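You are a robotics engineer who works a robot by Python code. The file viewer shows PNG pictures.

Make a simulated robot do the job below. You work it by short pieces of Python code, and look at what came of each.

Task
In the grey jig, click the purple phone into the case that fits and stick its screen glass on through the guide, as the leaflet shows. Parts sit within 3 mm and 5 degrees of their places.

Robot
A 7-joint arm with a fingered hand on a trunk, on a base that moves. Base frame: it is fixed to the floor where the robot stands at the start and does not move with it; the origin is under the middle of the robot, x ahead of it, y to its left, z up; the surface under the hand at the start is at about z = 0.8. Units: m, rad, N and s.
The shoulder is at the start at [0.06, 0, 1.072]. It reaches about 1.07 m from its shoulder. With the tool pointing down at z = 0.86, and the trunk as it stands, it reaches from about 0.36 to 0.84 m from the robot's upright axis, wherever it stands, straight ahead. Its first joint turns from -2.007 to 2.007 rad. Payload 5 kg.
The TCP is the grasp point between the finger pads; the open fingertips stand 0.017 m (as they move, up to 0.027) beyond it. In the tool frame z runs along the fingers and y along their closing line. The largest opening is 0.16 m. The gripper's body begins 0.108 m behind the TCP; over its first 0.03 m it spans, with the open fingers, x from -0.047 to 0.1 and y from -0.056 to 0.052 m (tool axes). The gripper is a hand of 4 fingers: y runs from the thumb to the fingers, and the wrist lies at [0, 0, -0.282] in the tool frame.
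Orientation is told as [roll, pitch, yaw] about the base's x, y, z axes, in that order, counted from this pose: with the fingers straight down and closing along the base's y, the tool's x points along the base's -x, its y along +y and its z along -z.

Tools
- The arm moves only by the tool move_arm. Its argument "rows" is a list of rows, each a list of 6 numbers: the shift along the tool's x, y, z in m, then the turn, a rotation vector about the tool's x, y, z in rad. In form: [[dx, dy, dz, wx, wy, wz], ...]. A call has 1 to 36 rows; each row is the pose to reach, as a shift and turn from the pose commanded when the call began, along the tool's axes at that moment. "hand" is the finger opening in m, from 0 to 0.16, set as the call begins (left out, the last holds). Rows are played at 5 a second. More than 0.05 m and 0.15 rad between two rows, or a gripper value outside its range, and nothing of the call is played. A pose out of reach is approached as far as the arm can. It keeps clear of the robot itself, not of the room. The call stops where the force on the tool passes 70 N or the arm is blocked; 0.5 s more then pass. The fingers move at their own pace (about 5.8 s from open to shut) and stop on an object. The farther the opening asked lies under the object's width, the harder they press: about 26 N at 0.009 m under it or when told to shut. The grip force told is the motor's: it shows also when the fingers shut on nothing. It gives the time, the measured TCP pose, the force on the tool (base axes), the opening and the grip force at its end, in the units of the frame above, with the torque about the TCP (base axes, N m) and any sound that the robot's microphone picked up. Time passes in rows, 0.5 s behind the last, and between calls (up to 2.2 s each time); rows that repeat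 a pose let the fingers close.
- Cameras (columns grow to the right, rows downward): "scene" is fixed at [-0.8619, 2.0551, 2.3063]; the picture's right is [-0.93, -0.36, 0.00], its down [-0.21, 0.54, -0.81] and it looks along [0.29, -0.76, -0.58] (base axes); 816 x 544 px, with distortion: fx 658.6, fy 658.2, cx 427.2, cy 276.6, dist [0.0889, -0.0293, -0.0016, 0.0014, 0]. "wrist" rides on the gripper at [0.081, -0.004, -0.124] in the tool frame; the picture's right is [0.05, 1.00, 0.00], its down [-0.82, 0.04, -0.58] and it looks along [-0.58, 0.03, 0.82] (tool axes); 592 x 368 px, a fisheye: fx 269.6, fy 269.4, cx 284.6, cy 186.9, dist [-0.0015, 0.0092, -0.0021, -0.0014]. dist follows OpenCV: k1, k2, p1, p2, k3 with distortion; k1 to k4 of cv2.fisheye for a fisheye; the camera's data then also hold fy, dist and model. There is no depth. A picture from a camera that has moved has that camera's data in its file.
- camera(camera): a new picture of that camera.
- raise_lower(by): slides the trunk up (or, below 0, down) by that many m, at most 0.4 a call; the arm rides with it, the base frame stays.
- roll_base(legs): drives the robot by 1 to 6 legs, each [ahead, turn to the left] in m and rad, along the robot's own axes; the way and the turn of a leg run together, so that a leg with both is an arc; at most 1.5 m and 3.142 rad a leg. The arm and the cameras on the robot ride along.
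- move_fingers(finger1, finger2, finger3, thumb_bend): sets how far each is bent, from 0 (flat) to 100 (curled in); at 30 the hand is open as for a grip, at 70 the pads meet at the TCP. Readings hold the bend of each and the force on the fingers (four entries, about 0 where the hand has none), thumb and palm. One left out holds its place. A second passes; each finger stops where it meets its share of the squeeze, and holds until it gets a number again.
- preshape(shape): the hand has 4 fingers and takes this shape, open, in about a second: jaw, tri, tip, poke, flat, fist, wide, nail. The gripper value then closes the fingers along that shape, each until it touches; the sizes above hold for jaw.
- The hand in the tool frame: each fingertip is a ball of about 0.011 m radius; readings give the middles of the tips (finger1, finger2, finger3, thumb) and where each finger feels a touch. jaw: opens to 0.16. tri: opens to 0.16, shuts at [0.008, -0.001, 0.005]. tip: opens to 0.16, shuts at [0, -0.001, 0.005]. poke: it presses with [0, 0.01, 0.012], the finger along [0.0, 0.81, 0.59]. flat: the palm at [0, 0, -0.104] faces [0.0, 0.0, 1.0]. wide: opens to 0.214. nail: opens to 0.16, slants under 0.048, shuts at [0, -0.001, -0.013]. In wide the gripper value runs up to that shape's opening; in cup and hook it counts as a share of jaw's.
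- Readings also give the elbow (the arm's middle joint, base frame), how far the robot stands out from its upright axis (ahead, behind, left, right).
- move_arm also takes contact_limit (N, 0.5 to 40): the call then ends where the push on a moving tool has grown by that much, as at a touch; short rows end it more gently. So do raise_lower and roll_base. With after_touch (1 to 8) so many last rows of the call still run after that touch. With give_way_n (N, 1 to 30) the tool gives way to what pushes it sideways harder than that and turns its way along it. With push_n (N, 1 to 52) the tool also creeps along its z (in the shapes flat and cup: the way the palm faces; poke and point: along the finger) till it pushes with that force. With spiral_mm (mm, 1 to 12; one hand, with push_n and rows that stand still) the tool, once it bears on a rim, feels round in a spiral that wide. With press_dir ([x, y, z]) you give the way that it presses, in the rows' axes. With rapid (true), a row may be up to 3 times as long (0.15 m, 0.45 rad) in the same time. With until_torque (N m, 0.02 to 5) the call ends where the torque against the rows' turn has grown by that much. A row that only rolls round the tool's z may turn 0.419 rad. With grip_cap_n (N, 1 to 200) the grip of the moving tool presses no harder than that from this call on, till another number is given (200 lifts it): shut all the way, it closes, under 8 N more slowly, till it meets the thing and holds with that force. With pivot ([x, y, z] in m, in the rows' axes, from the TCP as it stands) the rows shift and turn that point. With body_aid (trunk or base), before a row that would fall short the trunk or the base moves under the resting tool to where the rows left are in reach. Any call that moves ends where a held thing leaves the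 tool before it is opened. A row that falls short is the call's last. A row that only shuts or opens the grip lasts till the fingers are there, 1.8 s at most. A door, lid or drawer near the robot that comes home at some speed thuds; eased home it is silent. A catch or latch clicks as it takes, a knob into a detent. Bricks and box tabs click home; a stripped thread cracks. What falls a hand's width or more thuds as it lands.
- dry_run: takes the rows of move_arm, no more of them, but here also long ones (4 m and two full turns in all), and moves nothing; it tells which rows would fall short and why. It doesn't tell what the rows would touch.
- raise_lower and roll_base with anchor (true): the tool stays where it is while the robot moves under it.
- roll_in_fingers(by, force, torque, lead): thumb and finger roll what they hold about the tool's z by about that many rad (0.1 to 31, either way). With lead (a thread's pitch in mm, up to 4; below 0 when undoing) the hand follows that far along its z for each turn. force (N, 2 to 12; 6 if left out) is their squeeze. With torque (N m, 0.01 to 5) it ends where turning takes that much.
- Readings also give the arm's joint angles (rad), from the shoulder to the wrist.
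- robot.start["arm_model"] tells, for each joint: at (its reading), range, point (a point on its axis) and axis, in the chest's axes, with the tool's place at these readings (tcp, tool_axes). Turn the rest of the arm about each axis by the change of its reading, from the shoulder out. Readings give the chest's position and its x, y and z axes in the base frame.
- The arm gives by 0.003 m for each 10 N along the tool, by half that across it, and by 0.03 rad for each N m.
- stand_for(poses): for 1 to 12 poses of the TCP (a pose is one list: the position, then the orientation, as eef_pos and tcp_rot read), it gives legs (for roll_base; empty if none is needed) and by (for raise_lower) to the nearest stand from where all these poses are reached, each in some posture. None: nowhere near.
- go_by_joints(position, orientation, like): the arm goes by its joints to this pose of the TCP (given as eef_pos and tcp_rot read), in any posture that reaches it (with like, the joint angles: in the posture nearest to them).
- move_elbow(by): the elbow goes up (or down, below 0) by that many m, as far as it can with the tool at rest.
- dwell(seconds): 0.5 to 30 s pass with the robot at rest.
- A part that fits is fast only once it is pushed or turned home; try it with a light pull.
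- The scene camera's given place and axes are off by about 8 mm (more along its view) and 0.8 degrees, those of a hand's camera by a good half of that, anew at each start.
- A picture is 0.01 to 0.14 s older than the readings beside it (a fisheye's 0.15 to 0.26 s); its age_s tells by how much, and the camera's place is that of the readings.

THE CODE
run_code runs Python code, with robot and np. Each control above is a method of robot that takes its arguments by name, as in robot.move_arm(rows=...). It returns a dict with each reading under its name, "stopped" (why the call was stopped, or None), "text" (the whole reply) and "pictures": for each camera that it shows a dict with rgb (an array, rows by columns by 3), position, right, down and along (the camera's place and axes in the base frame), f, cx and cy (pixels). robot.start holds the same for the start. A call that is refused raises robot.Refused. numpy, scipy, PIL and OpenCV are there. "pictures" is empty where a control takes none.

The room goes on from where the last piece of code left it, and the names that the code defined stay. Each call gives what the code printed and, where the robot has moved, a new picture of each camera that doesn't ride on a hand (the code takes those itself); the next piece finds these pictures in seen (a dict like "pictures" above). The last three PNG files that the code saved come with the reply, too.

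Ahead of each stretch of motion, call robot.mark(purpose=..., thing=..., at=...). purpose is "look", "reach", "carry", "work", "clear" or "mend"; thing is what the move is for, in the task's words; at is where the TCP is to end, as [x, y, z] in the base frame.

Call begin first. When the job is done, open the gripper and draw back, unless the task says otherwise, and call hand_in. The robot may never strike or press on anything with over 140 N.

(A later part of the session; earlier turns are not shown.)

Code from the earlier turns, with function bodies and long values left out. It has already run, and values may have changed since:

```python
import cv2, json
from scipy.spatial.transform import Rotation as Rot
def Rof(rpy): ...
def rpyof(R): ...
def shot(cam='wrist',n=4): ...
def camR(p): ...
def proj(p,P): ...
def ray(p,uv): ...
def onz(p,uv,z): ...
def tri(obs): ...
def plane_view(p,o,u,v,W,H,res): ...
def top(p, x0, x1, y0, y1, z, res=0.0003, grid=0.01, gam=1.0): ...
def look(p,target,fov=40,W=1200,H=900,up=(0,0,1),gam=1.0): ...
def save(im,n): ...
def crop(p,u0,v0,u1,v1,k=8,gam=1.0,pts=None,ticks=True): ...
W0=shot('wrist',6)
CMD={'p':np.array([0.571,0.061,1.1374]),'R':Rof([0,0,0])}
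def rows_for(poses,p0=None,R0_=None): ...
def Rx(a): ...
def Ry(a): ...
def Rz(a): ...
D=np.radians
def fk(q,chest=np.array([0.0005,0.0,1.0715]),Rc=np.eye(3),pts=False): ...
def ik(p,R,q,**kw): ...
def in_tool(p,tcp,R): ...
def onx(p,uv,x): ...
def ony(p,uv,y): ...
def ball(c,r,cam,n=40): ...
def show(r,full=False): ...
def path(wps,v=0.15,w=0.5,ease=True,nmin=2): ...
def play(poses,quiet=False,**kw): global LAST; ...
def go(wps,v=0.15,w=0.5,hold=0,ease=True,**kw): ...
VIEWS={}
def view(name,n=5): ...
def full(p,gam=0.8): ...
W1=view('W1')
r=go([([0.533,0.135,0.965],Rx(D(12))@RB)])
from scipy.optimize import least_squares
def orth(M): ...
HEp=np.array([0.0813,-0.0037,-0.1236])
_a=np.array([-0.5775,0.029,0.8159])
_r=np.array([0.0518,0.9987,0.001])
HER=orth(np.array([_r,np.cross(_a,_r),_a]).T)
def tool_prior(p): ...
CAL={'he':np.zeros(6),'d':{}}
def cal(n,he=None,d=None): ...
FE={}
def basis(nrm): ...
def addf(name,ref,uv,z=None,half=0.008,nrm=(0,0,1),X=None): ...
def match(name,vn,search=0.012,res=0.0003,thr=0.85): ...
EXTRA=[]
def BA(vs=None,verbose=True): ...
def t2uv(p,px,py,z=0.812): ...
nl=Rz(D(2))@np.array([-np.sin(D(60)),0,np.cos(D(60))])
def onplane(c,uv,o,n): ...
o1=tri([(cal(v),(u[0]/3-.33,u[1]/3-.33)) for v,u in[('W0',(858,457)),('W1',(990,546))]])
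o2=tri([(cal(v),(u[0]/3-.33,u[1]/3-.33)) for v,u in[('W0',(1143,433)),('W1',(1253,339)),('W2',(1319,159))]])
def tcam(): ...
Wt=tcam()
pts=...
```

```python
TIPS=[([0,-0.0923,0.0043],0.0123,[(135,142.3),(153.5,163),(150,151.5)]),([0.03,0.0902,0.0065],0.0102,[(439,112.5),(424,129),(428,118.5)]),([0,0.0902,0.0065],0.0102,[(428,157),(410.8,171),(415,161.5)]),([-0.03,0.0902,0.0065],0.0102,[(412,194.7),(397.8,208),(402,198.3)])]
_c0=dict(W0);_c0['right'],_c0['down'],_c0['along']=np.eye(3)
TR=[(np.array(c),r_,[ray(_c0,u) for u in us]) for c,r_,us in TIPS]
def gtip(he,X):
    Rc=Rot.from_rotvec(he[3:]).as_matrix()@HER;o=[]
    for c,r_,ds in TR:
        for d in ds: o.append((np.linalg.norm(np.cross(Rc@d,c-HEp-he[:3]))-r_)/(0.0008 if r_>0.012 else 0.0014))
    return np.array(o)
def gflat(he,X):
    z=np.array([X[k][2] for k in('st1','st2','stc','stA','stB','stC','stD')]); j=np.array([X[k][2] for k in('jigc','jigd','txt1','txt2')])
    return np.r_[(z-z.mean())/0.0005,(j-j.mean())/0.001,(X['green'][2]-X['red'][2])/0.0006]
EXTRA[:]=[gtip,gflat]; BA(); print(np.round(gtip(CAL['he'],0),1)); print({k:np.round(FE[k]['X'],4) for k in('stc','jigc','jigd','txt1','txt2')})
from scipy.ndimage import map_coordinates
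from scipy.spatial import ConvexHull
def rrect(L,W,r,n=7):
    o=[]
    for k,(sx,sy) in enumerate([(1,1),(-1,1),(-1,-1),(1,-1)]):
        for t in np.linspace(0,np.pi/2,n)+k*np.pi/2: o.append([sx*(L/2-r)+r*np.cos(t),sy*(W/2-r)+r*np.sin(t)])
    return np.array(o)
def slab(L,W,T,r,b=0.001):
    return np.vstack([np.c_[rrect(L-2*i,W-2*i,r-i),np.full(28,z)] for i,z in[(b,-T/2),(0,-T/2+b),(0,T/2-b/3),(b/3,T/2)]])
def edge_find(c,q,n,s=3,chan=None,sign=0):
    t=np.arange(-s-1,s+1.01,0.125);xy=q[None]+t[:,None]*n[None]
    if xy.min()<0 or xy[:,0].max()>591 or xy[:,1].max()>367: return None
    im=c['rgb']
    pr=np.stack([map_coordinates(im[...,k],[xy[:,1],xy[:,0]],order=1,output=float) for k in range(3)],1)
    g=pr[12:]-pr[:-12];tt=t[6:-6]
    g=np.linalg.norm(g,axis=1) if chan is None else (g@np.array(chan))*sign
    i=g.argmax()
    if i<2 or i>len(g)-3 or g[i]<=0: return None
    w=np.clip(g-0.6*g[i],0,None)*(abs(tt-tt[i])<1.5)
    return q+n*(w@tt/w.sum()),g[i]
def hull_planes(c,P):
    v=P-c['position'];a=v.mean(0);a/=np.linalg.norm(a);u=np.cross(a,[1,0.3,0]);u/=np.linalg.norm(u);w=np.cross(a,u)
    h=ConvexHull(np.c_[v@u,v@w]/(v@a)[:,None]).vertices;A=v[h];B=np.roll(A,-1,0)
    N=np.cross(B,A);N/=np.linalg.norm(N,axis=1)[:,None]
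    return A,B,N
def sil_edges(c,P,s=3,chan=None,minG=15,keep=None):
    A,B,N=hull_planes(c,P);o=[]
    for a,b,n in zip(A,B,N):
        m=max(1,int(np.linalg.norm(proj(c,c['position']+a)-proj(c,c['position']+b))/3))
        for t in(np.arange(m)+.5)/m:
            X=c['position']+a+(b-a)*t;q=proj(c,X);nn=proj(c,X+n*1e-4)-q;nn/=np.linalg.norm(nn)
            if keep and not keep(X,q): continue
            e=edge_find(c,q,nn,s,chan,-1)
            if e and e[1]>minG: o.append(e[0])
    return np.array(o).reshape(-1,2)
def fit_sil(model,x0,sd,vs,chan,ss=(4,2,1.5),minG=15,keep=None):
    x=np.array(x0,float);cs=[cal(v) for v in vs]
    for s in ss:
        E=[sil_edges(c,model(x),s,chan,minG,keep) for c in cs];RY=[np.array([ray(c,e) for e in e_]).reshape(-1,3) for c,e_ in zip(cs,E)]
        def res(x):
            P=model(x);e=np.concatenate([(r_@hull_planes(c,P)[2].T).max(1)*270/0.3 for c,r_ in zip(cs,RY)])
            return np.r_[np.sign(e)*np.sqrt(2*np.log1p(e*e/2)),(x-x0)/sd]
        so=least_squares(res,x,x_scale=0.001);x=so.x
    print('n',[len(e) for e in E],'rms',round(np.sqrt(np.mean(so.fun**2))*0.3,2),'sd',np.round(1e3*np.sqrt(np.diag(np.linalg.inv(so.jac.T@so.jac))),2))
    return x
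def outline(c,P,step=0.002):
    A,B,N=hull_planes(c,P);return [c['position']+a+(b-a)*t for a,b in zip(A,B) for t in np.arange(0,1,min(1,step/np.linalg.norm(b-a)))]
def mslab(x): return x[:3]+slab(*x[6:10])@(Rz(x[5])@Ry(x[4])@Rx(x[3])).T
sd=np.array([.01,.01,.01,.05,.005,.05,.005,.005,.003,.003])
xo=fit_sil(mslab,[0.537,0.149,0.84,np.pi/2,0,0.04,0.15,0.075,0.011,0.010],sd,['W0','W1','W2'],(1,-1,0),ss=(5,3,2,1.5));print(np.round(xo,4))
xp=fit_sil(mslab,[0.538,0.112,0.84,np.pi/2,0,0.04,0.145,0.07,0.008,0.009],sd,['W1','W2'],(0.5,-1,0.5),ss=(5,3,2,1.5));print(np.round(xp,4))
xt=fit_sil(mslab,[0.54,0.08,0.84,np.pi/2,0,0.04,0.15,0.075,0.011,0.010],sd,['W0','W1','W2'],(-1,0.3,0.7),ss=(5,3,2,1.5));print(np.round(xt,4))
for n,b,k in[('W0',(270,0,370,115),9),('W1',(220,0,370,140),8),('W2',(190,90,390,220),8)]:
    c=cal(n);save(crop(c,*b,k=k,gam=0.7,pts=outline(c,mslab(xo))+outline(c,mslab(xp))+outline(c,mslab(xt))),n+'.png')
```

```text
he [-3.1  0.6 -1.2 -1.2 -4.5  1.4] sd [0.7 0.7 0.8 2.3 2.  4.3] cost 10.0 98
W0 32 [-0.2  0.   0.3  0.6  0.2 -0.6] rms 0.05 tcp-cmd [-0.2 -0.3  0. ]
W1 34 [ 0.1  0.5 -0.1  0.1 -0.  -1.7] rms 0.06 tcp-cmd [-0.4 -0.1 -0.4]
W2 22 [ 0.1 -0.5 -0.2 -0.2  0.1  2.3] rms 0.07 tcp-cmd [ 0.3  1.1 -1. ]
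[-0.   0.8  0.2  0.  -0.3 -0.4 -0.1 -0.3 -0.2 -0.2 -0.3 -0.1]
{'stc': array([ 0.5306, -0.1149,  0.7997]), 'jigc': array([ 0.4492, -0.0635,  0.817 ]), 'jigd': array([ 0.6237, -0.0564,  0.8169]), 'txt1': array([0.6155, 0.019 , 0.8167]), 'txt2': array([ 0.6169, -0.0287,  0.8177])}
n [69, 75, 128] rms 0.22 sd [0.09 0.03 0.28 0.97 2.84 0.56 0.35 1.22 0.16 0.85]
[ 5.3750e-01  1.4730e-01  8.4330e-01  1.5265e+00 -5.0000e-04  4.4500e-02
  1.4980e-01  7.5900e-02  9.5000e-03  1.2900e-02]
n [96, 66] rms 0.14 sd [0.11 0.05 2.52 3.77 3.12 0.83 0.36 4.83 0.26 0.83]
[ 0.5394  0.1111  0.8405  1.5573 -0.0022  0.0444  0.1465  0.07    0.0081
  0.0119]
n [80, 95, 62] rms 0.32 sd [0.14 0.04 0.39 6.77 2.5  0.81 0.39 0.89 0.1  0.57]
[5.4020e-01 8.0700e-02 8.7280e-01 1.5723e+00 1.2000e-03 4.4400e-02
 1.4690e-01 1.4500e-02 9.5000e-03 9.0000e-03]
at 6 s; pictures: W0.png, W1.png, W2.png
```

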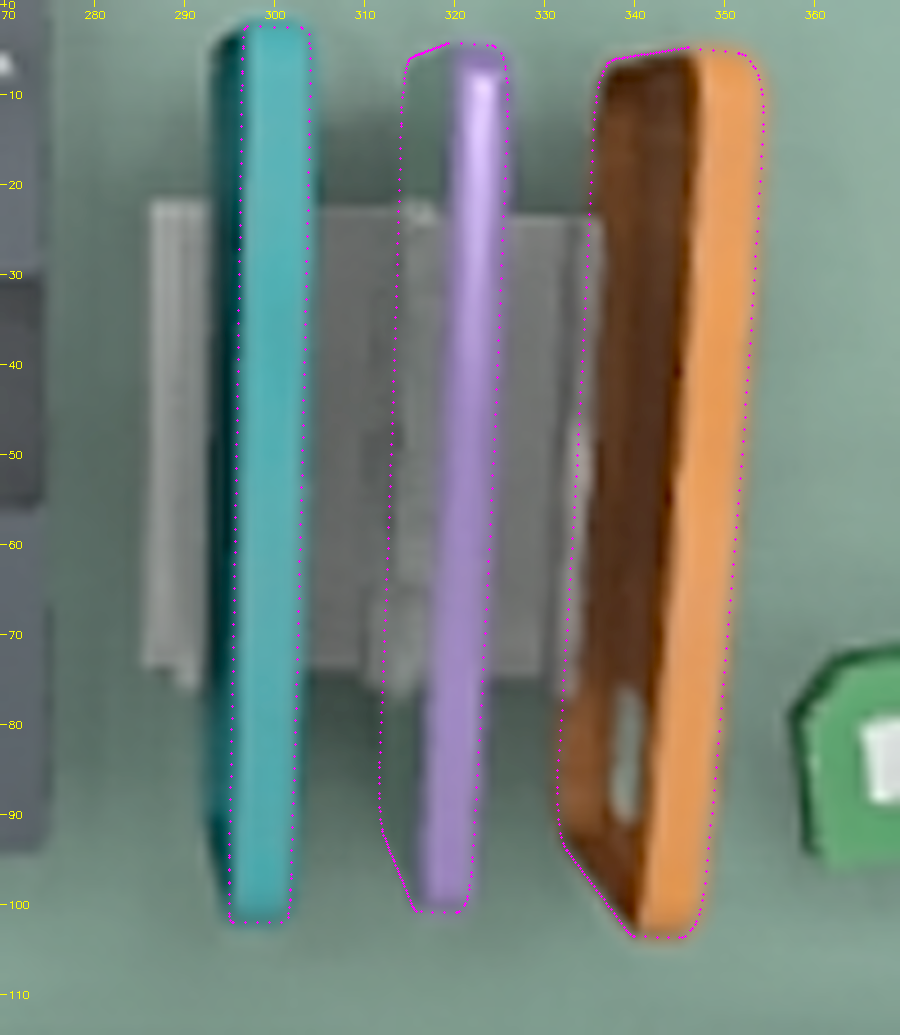

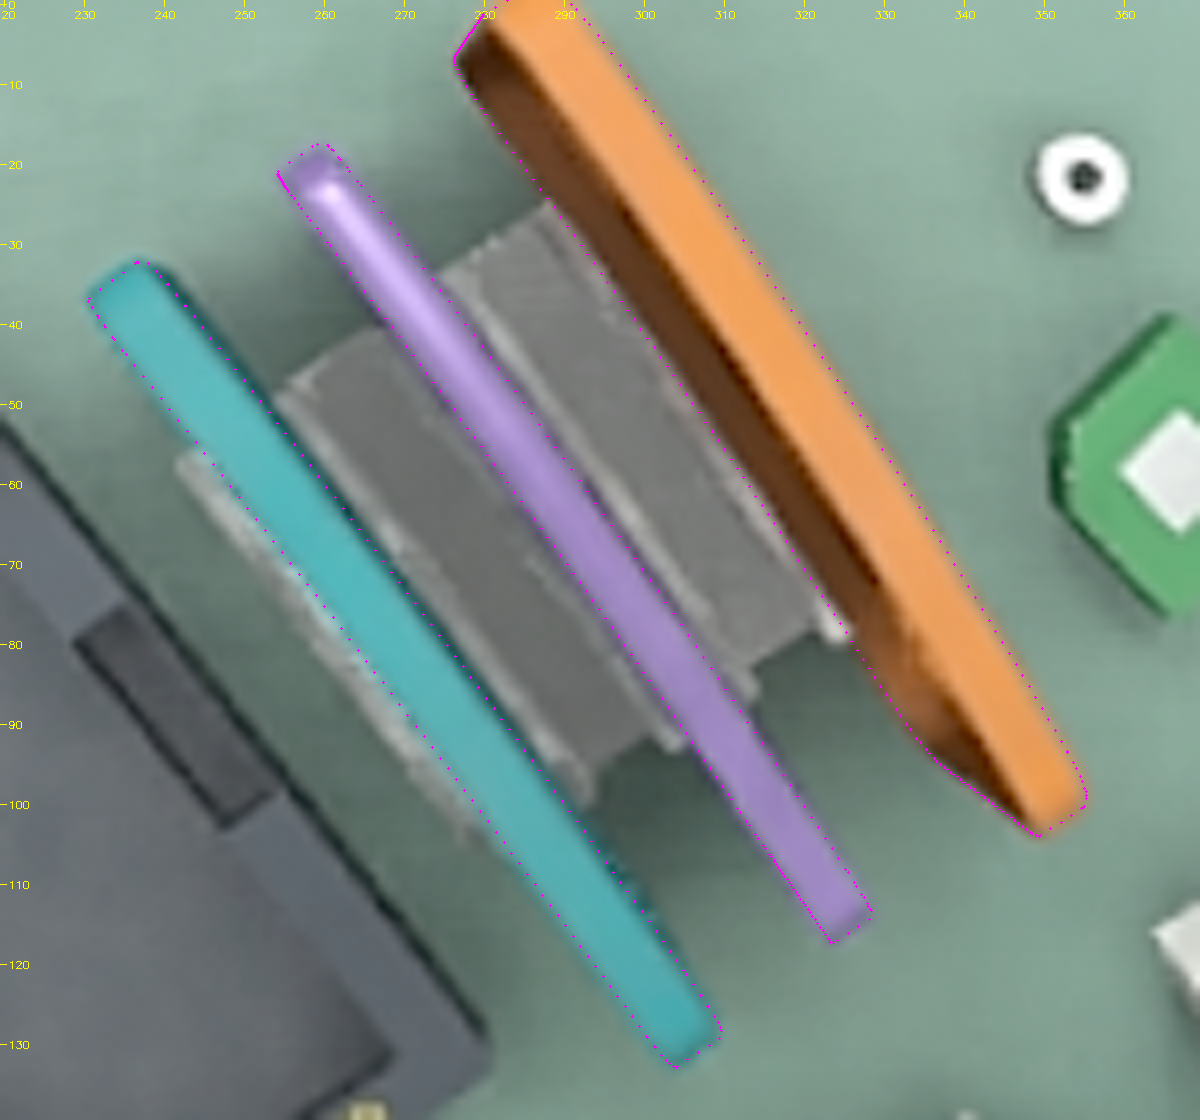

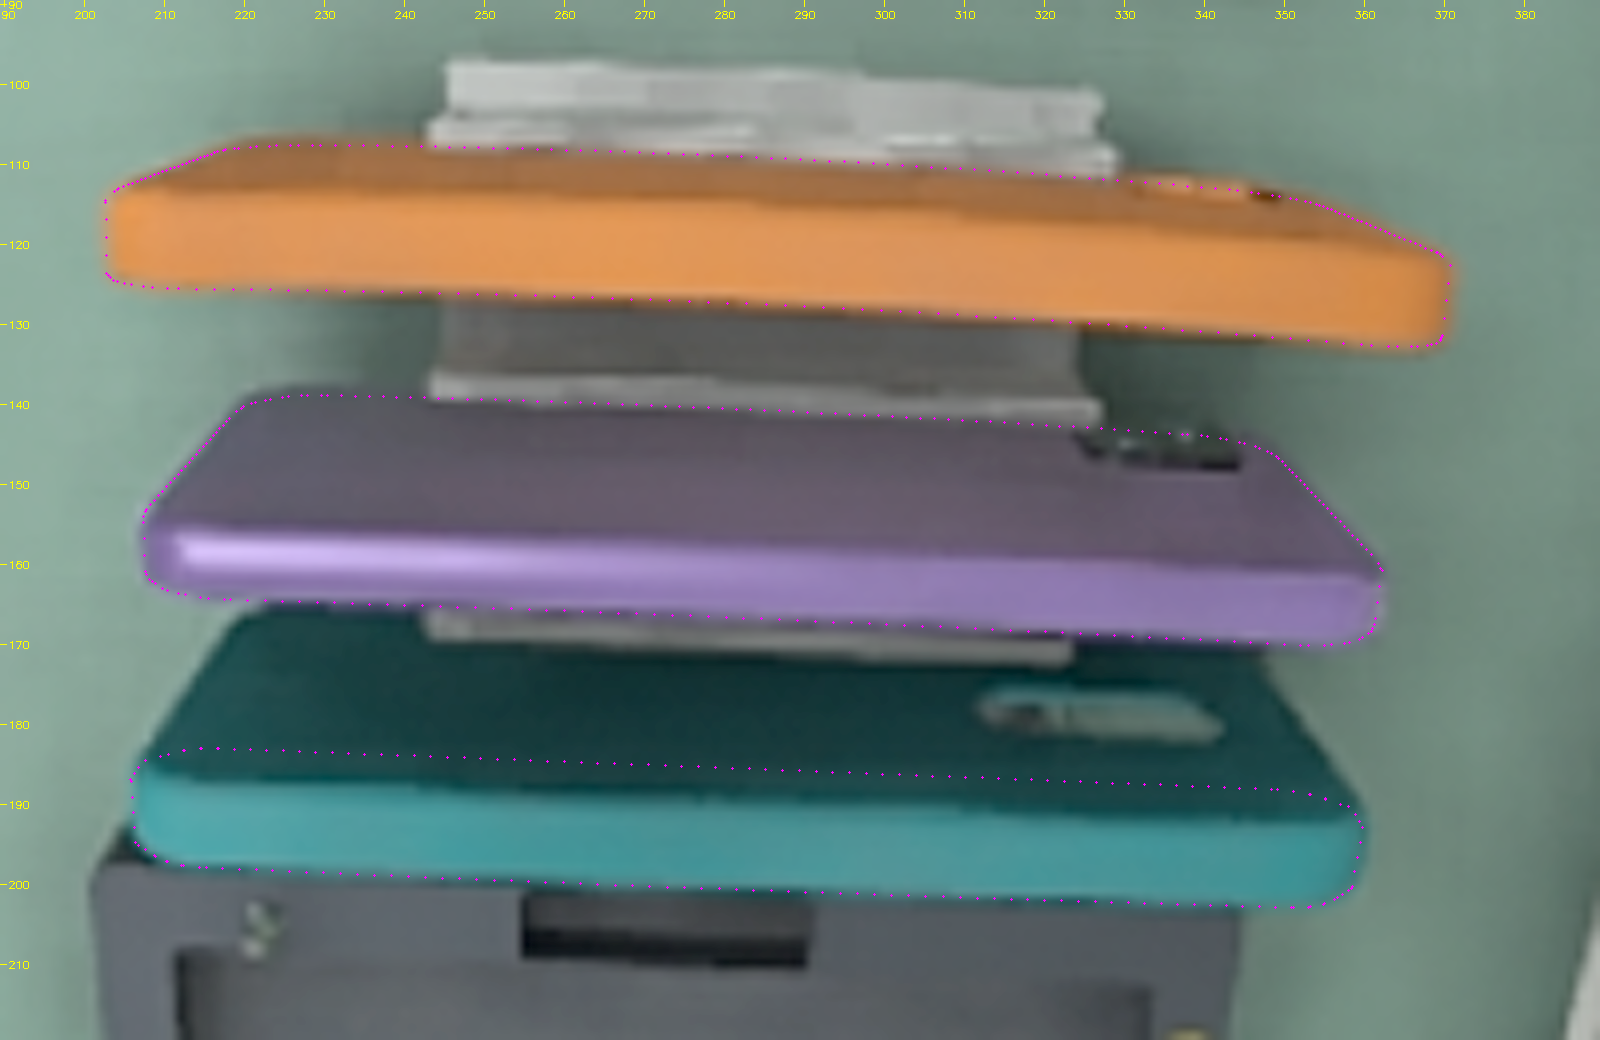

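```python
np.set_printoptions(suppress=True,linewidth=160)
def fit_seg(model,x0,sd,vsegs,ss=(2.5,1.5,1.2),minG=8,verbose=True):
    # model(x)-> dict name:(A,B,outdir); vsegs: view-> {name:(chan,sign)}; sign: gradient of chan along outdir
    x=np.array(x0,float);x0=np.array(x0,float);cs={v:cal(v) for v in vsegs}
    for s in ss:
        M=model(x);ob=[]
        for v,sg in vsegs.items():
            c=cs[v]
            for nme,(ch,sgn) in sg.items():
                A,B,o=M[nme];m=max(2,int(np.linalg.norm(proj(c,A)-proj(c,B))/3));R=[]
                for t in(np.arange(m)+.5)/m:
                    X=A+(B-A)*t;q=proj(c,X);tg=proj(c,X+(B-A)*1e-3)-q;n=np.array([-tg[1],tg[0]]);n/=np.linalg.norm(n)
                    if n@(proj(c,X+o*1e-4)-q)<0:n=-n
                    e=edge_find(c,q,n,s,ch,sgn)
                    if e and e[1]>minG:R.append(ray(c,e[0]))
                if R:ob.append((v,nme,np.array(R)))
        def each(x):
            M=model(x);o=[]
            for v,nme,R in ob:
                A,B,od=M[nme];N=np.cross(A-cs[v]['position'],B-cs[v]['position']);N/=np.linalg.norm(N);o.append(R@N*np.sign(N@od)*270)
            return o
        def res(x):
            e=np.concatenate(each(x))/0.3
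            return np.r_[np.sign(e)*np.sqrt(2*np.log1p(e*e/2)),(x-x0)/sd]
        so=least_squares(res,x,x_scale=0.001);x=so.x
    if verbose: print([(v,n,len(R),round(float(np.median(e)),2)) for (v,n,R),e in zip(ob,each(x))])
    print(np.round(x,4),'sd',np.round(1e3*np.sqrt(np.diag(np.linalg.inv(so.jac.T@so.jac))),2))
    return x
def rect_segs(pre,c,R,L,W,z,m=0.004,gap=0.0):
    T=lambda a,b:np.array(c)+R@np.array([a,b,z]);o={}
    o[pre+'F']=(T(L/2,-W/2+m),T(L/2,W/2-m),R[:,0]);o[pre+'N']=(T(-L/2,-W/2+m),T(-L/2,W/2-m),-R[:,0])
    for n,s in(('L',1),('R',-1)):
        o[pre+n+'1']=(T(-L/2+m,s*W/2),T(-gap,s*W/2),s*R[:,1]);o[pre+n+'2']=(T(gap,s*W/2),T(L/2-m,s*W/2),s*R[:,1])
    return o
def mjig(x):
    R=Rz(x[3]);return {**rect_segs('p',x[:3],R,x[4],x[5],0,gap=.025),**rect_segs('o',x[:3],R,x[6],x[7],0,gap=.025),**rect_segs('f',x[:3],R,x[4],x[5],-x[8],gap=.025)}
def segpts(M,names=None,step=0.002): return [A+(B-A)*t for n,(A,B,o) in M.items() if names is None or n in names for t in np.arange(0,1,step/np.linalg.norm(B-A))]
G=(1/3,1/3,1/3);GR=(0,1,0)
up=lambda *ns:{n:(G,1) for n in ns};dn=lambda *ns:{n:(G,-1) for n in ns}
VJ={'W0':{**up('pF','pR1','pR2','oF','oR2'),**dn('fF')},'W1':{**up('pF','pN','pR1','pR2','oF','oN','oR1','oR2'),**dn('fF','fR1','fR2','oL1','oL2')},'W2':{**up('pF','pN','pR1','pR2','pL1','pL2','oF','oN','oR1','oR2'),**dn('fR1','fR2')}}
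xj=fit_seg(mjig,[0.535,-0.008,0.817,0.042,0.151,0.076,0.176,0.104,0.009],np.array([.01,.01,.01,.05,.01,.01,.01,.01,.005]),VJ)
for n,b,k in[('W1',(145,30,290,180),8),('W2',(190,180,360,280),9)]:
    c=cal(n);save(crop(c,*b,k=k,gam=0.6,pts=segpts(mjig(xj),VJ[n])),n+'.png')
```

```text
[('W0', 'pF', 7, 0.94), ('W0', 'pR1', 9, 0.02), ('W0', 'pR2', 8, 0.1), ('W0', 'oF', 18, 0.11), ('W0', 'oR2', 11, -0.01), ('W0', 'fF', 13, -0.41), ('W1', 'pF', 5, 0.46), ('W1', 'pN', 16, 0.01), ('W1', 'pR1', 10, -0.04), ('W1', 'pR2', 9, -0.08), ('W1', 'oF', 20, 0.15), ('W1', 'oN', 22, -0.17), ('W1', 'oR1', 13, 0.01), ('W1', 'oR2', 11, -0.01), ('W1', 'fF', 14, -0.19), ('W1', 'fR1', 10, 0.12), ('W1', 'fR2', 9, 0.14), ('W1', 'oL1', 14, 0.02), ('W1', 'oL2', 13, -0.07), ('W2', 'pF', 6, 0.26), ('W2', 'pN', 14, 0.17), ('W2', 'pR1', 11, -0.12), ('W2', 'pR2', 11, -0.13), ('W2', 'pL1', 3, 0.38), ('W2', 'pL2', 1, 0.21), ('W2', 'oF', 20, -0.01), ('W2', 'oN', 20, 0.09), ('W2', 'oR1', 14, 0.09), ('W2', 'oR2', 14, -0.01), ('W2', 'fR1', 11, 0.21), ('W2', 'fR2', 11, -0.09)]
[ 0.5344 -0.0086  0.8168  0.0444  0.1517  0.0777  0.1766  0.1042  0.0107] sd [0.04 0.09 0.19 0.66 0.15 0.17 0.14 0.14 0.18]
at 6 s; pictures: W1.png, W2.png
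```

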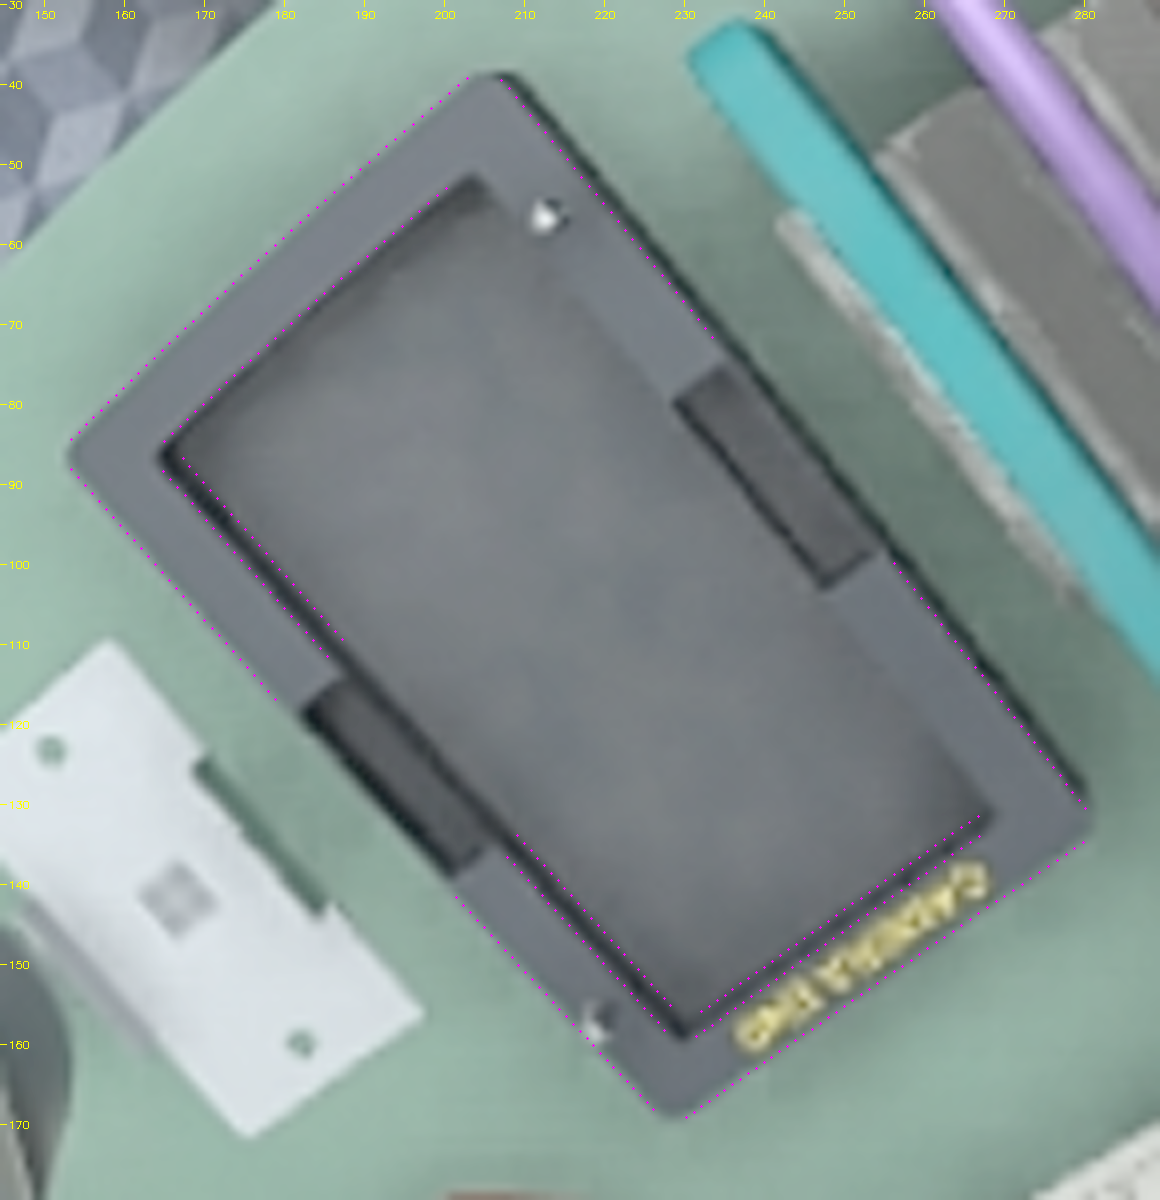

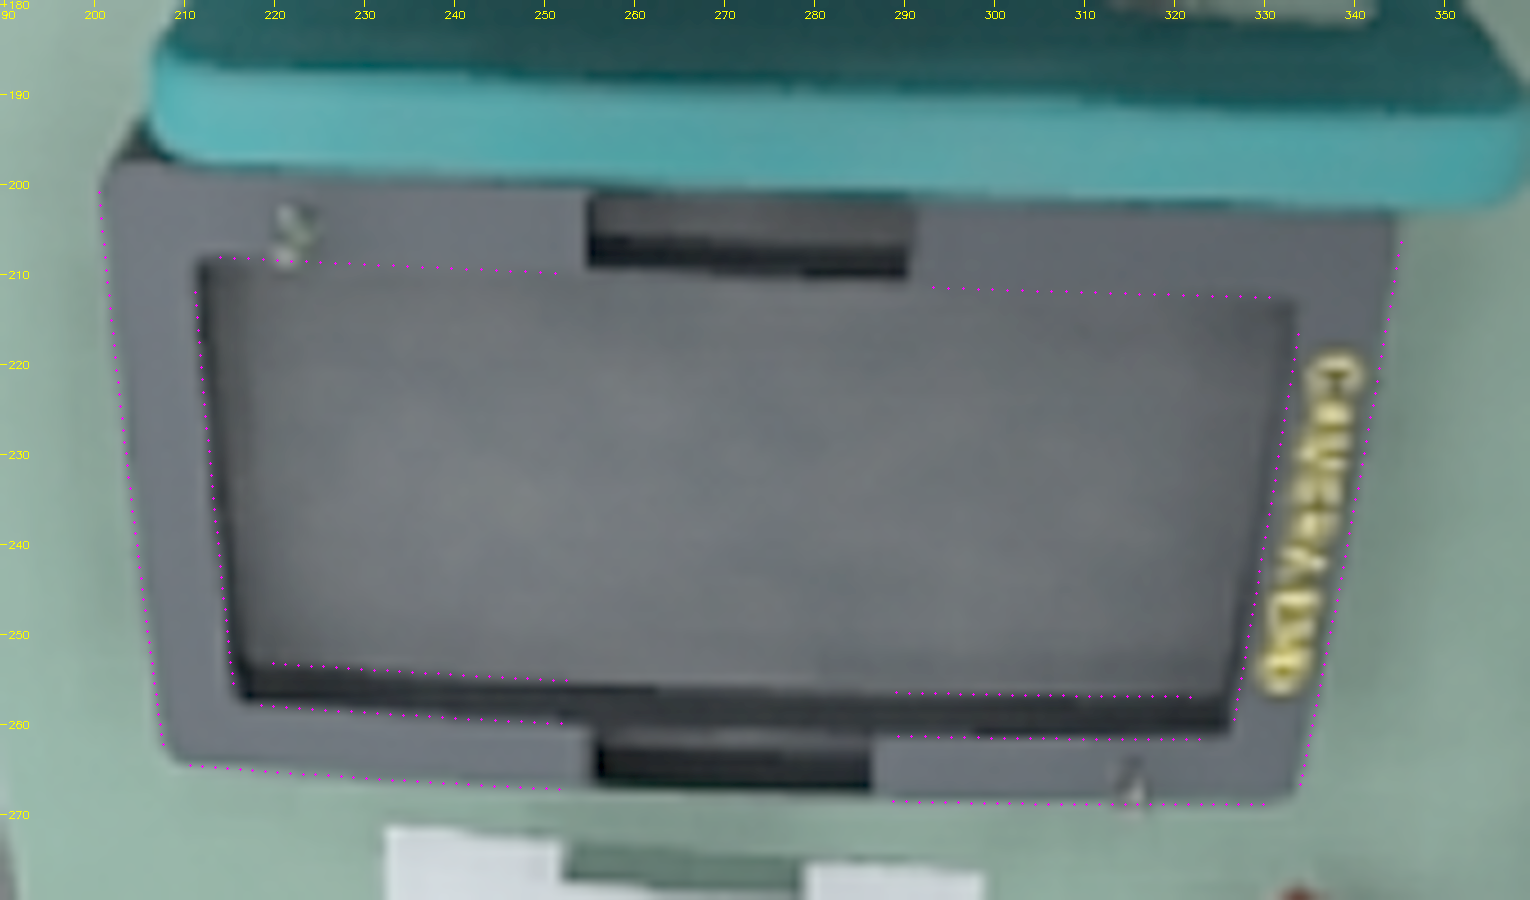

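```python
YAW=0.0444
def Rh(tilt,yaw=None): return Rz(YAW if yaw is None else yaw)@Rx(D(tilt))@Rof([0,0,-np.pi/2])
TIPC=np.array([0,0,0.0053])
def at_tip(P,R): return (np.array(P)-R@TIPC,R)
def Rs(x): return Rz(x[5])@Ry(x[4])@Rx(x[3])
PG=xo[:3]+Rs(xo)@np.array([0,0.0375-0.017,0]);print(PG)
r=go([at_tip(PG+[0,0,0.035],Rh(30))],v=0.1,w=0.35)
W3=view('W3')
def register(n,search=0.005,thr=0.88,vs=None):
    for k in FE:
        if FE[k]['ref']!=n: match(k,n,search,thr=thr)
    BA(vs)
register('W3')
xo=fit_sil(mslab,xo,sd,['W0','W1','W2','W3'],(1,-1,0),ss=(3,2,1.5));print(np.round(xo,4))
c=cal('W3');save(crop(c,0,0,592,368,k=3,gam=0.8,pts=outline(c,mslab(xo))),'a.png')
print('case in tool',c['R'].T@(xo[:3]-c['tcp']), 'tip',c['tcp']+c['R']@TIPC, c['R'][:,1])
```

```text
[0.53742595 0.14817328 0.86374937]
{'stopped': None, 'time_s': 8.3, 'eef_pos': [0.5368, 0.1464, 0.9028], 'tcp_rot': [0.003, 0.52, -1.528], 'contact_force': [0.0, -0.1, 0.9], 'moment': [-0.01, -0.02, 0.01], 'finger_gap': 0.1599, 'grasp_force': 0.0, 'finger forces': [0.0, 0.0, 0.0, 0.1, 0.1, 0.1], 'fingertips': [[0.0306, 0.1234, -0.0151], [-0.0004, 0.0899, 0.0062], [-0.0295, 0.1186, -0.0104], [0.0002, -0.0923, 0.0042]], 'joint angles': [0.11, 0.408, 0.145, 1.998, 0.368, 0.997, -0.737]}
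{"joints allow a turn about the tool's z of": [5.236, -3.316]}
cmd [0.5375 0.1455 0.9033] [ 0.     0.524 -1.526]
he [-3.   0.1 -1.7 -3.  -3.6 -1. ] sd [0.6 0.7 0.7 2.  1.9 4. ] cost 16.0 116
W0 32 [-0.   0.1  0.4  0.6 -0.3 -0.3] rms 0.05 tcp-cmd [-0.  -0.2  0.2]
W1 34 [-0.   0.6 -0.2  0.1  0.1 -1.3] rms 0.06 tcp-cmd [-0.5  0.  -0.5]
W2 22 [-0.3 -0.  -0.5  0.5  0.8  3. ] rms 0.11 tcp-cmd [-0.1  1.6 -1.4]
W3 9 [ 0.3 -0.7  0.3 -0.4 -0.4 -1.4] rms 0.07 tcp-cmd [ 0.   0.5 -0.2]
n [72, 75, 130, 158] rms 0.23 sd [0.08 0.02 0.24 0.63 2.8  0.35 0.33 0.67 0.06 0.66]
[ 0.5372  0.1478  0.8434  1.5234 -0.0024  0.0475  0.1502  0.0716  0.0101  0.0113]
case in tool [-0.02814657 -0.00043068  0.05265562] tip [0.53747652 0.14864578 0.89852339] [0.99918499 0.04026332 0.0028667 ]
at 8 s; pictures: scene, a.png
```

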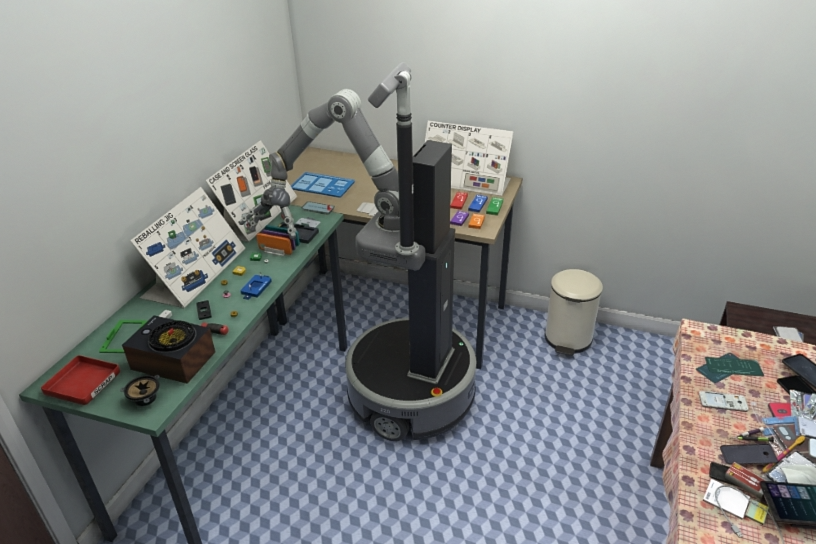

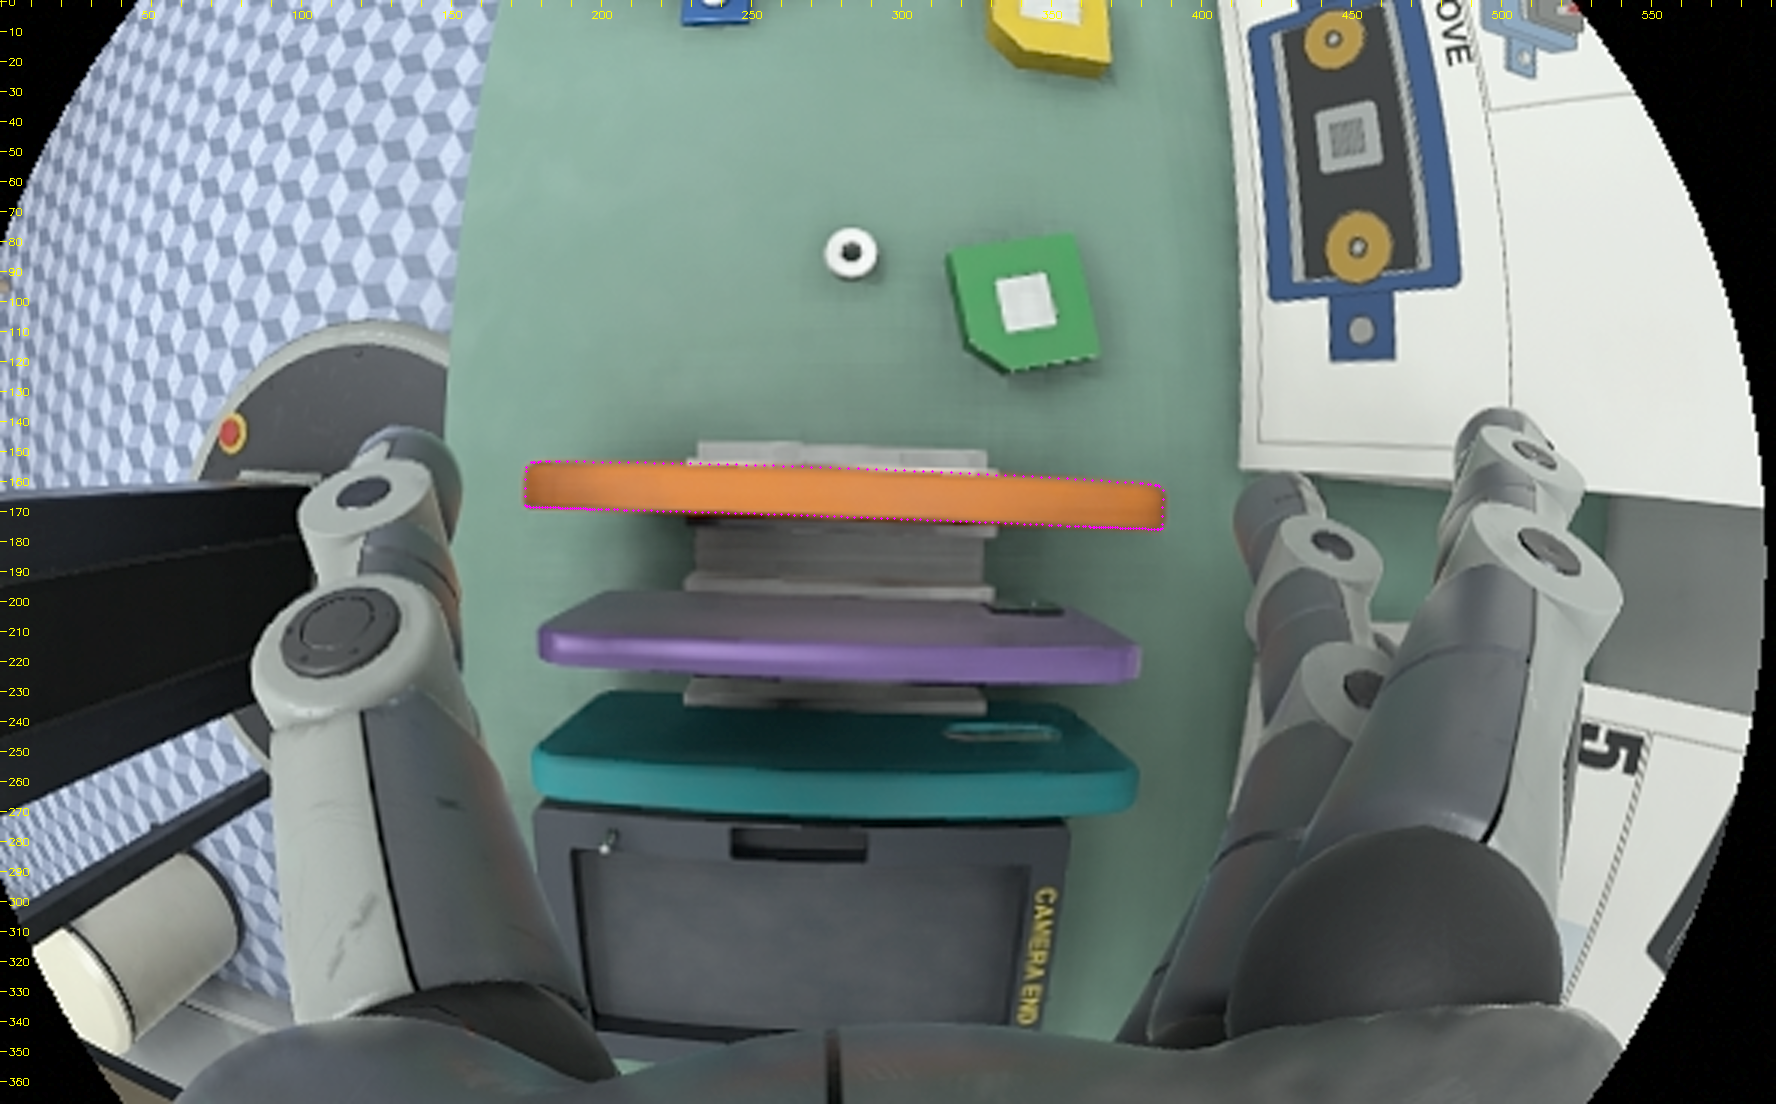

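```python
PG=np.array([0.5373,0.1483,0.863])
r=go([at_tip(PG,Rh(30,0.047))],v=0.05,contact_limit=6)
if not r['stopped']:
    r=play([(CMD['p'],CMD['R'])]*4,hand=0.135,grip_cap_n=7)
W4=view('W4');save(full(W4),'a.png')
```

```text
{'stopped': None, 'time_s': 10.3, 'eef_pos': [0.5363, 0.1465, 0.868], 'tcp_rot': [0.002, 0.521, -1.52], 'contact_force': [0.0, 0.2, 0.5], 'moment': [0.01, 0.02, -0.02], 'finger_gap': 0.1599, 'grasp_force': 0.0, 'finger forces': [0.0, 0.1, 0.0, 0.1, 0.1, 0.0], 'fingertips': [[0.0306, 0.1234, -0.0151], [-0.0004, 0.0899, 0.0062], [-0.0295, 0.1186, -0.0104], [0.0002, -0.0923, 0.0042]], 'joint angles': [0.119, 0.475, 0.155, 2.012, 0.415, 0.922, -0.773]}
{"joints allow a turn about the tool's z of": [5.236, -3.316]}
cmd [0.5374 0.1457 0.8676] [ 0.     0.524 -1.524]
{'stopped': None, 'time_s': 11.9, 'eef_pos': [0.5359, 0.1481, 0.8678], 'tcp_rot': [0.002, 0.521, -1.52], 'contact_force': [0.2, -0.3, 0.3], 'moment': [0.01, -0.01, 0.03], 'finger_gap': 0.1503, 'grasp_force': 6.3, 'finger forces': [0.1, 6.0, 0.0, 0.0, 6.0, 0.0], 'fingertips': [[0.0295, 0.1002, 0.0017], [0.0, 0.0828, 0.007], [-0.0306, 0.1047, 0.0006], [0.0003, -0.0868, 0.0032]], 'joint angles': [0.119, 0.475, 0.155, 2.012, 0.417, 0.92, -0.775]}
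{'mean force': [0.09, -0.01, -0.08], 'touch': [None, [0.0, 0.0751, -0.0001], None, [-0.0004, -0.0756, -0.0026]], "joints allow a turn about the tool's z of": [5.236, -3.316]}
cmd [0.5374 0.1457 0.8676] [ 0.     0.524 -1.524]
at 12 s; pictures: scene, a.png
```

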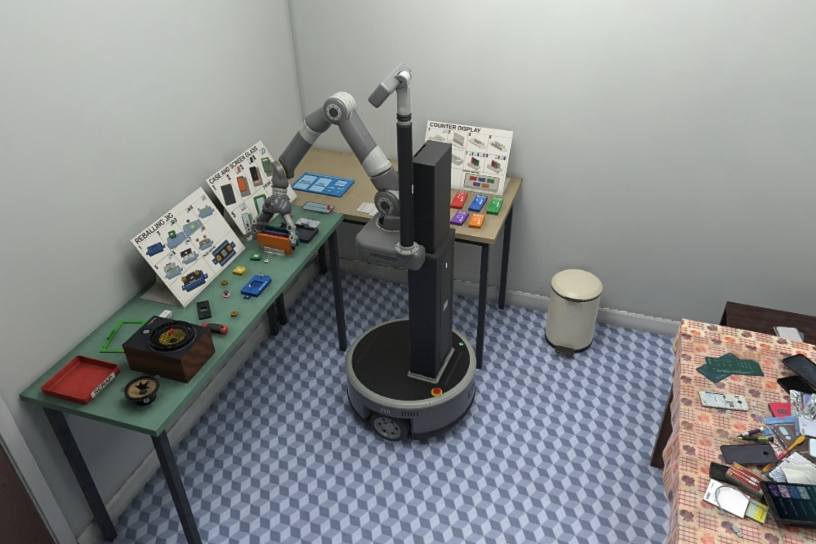

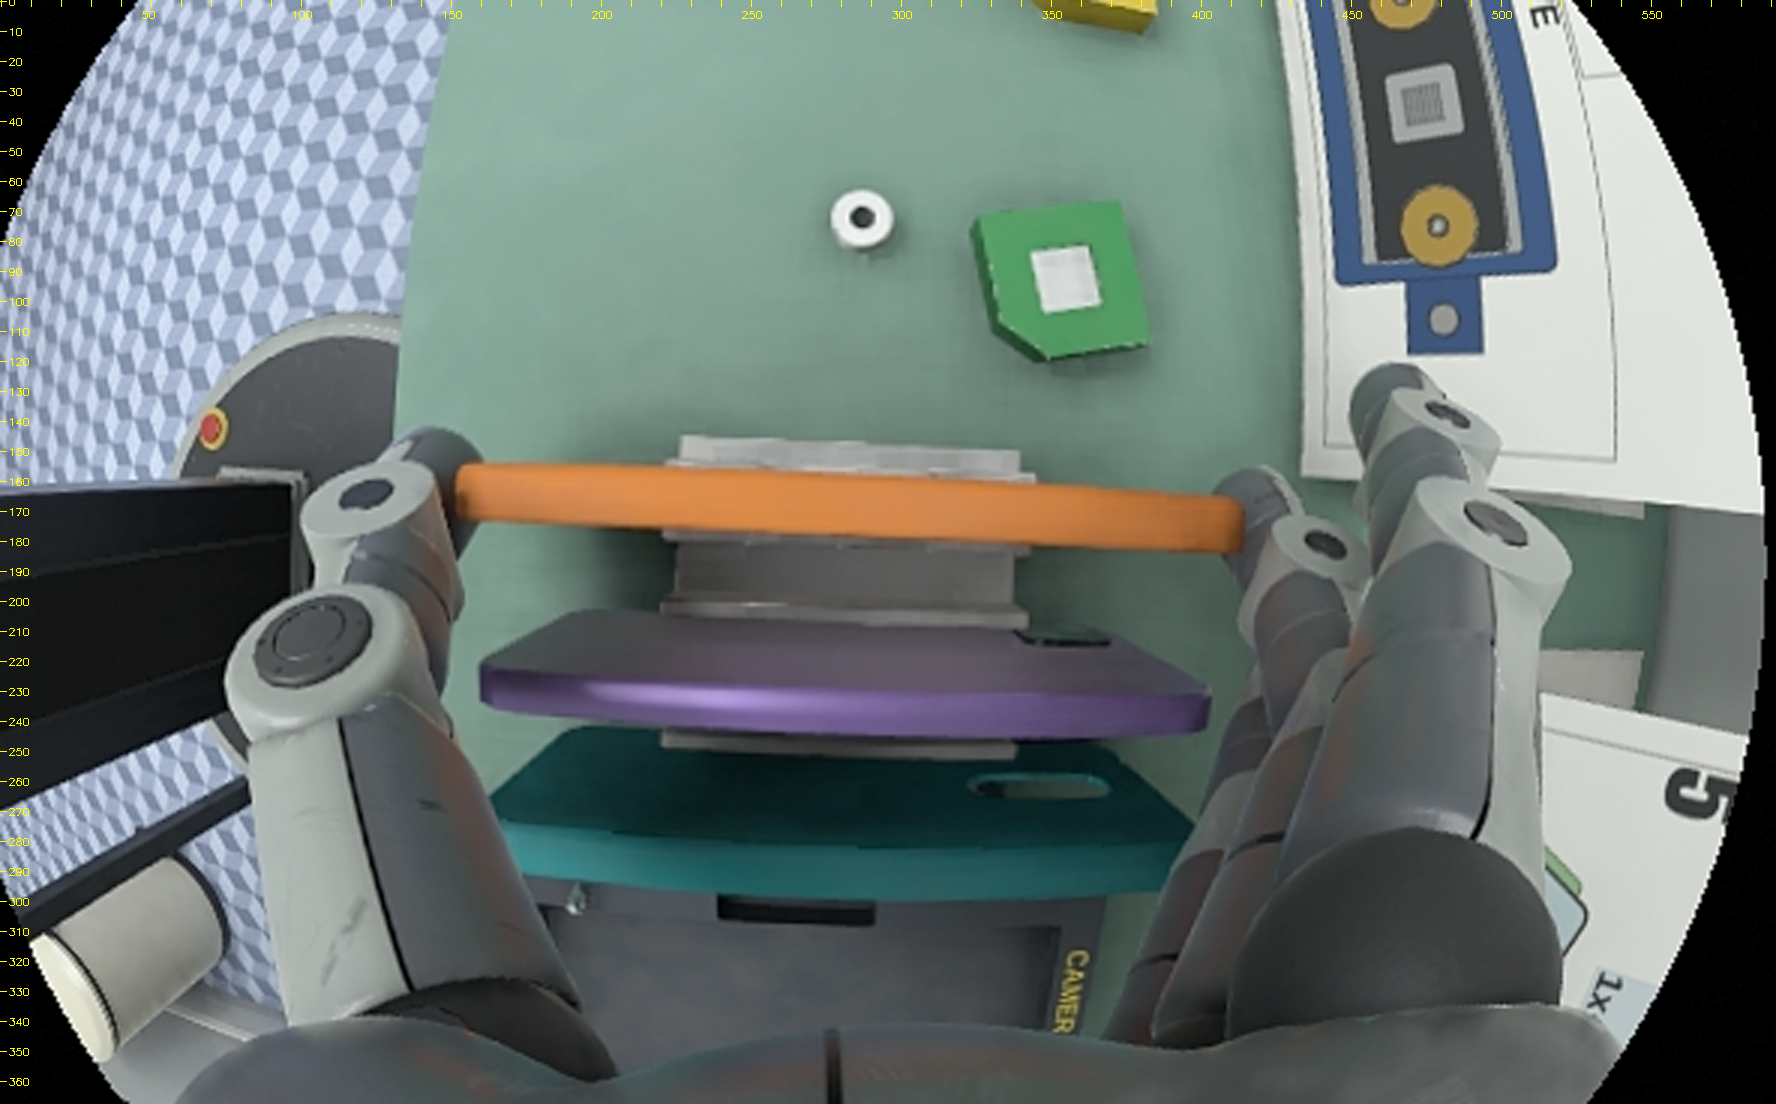

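```python
register('W4')
c=cal('W4')
sdp=np.array([.01,.01,.01,.05,.02,.05,1e-5,1e-5,1e-5,1e-5])
x4=xo.copy();x4[6:]=[0.1502,0.075,0.0102,0.0115];x4[2]=0.842
x4=fit_sil(mslab,x4,sdp,['W4'],(1,-1,0),ss=(4,2,1.5));print(np.round(x4,4))
for t in(r['touch'][1],r['touch'][3],r['fingertips'][1],r['fingertips'][3]): print(np.round(Rs(x4).T@(c['tcp']+c['R']@np.array(t)-x4[:3]),4))
Wt=in_tool(c,c['tcp'],c['R'])
pts=ball(r['fingertips'][1],0.0102,Wt)+ball(r['fingertips'][3],0.0123,Wt)+[r['touch'][1],r['touch'][3]]
save(np.hstack([crop(Wt,70,120,180,250,k=7,gam=0.7,pts=pts),crop(Wt,380,120,500,250,k=7,gam=0.7,pts=pts)]),'a.png')
S2=shot('scene',3); save(crop(S2,225,160,320,265,k=11,gam=0.7),'b.png')
```

```text
he [-3.3 -0.1 -1.5 -4.2 -3.5 -0.9] sd [0.6 0.7 0.7 1.9 1.9 4. ] cost 20.5 128
W0 32 [ 0.   0.1  0.2  0.5 -0.4 -0.1] rms 0.05 tcp-cmd [ 0.  -0.2 -0. ]
W1 34 [ 0.   0.7 -0.1 -0.1  0.1 -1.2] rms 0.06 tcp-cmd [-0.5  0.1 -0.4]
W2 22 [-0.3 -0.1 -0.2  0.4  0.7  3.1] rms 0.11 tcp-cmd [-0.   1.6 -1.1]
W3 9 [ 0.4 -0.6  0.9 -0.4 -0.8 -1. ] rms 0.09 tcp-cmd [0.1 0.6 0.4]
W4 6 [-0.2 -0.1 -0.8  0.4  0.6 -0.9] rms 0.09 tcp-cmd [-1.   1.2 -0.5]
n [181] rms 0.13 sd [ 0.1   0.64  0.18 17.59  7.96  0.39  0.01  0.01  0.01  0.01]
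[0.5368 0.1465 0.844  1.5119 0.006  0.0466 0.1502 0.075  0.0102 0.0115]
[0.0746 0.0238 0.0009]
[-0.0761  0.0246  0.0028]
[ 0.0823  0.0179 -0.003 ]
[-0.0873  0.02   -0.001 ]
at 12 s; pictures: a.png, b.png
```

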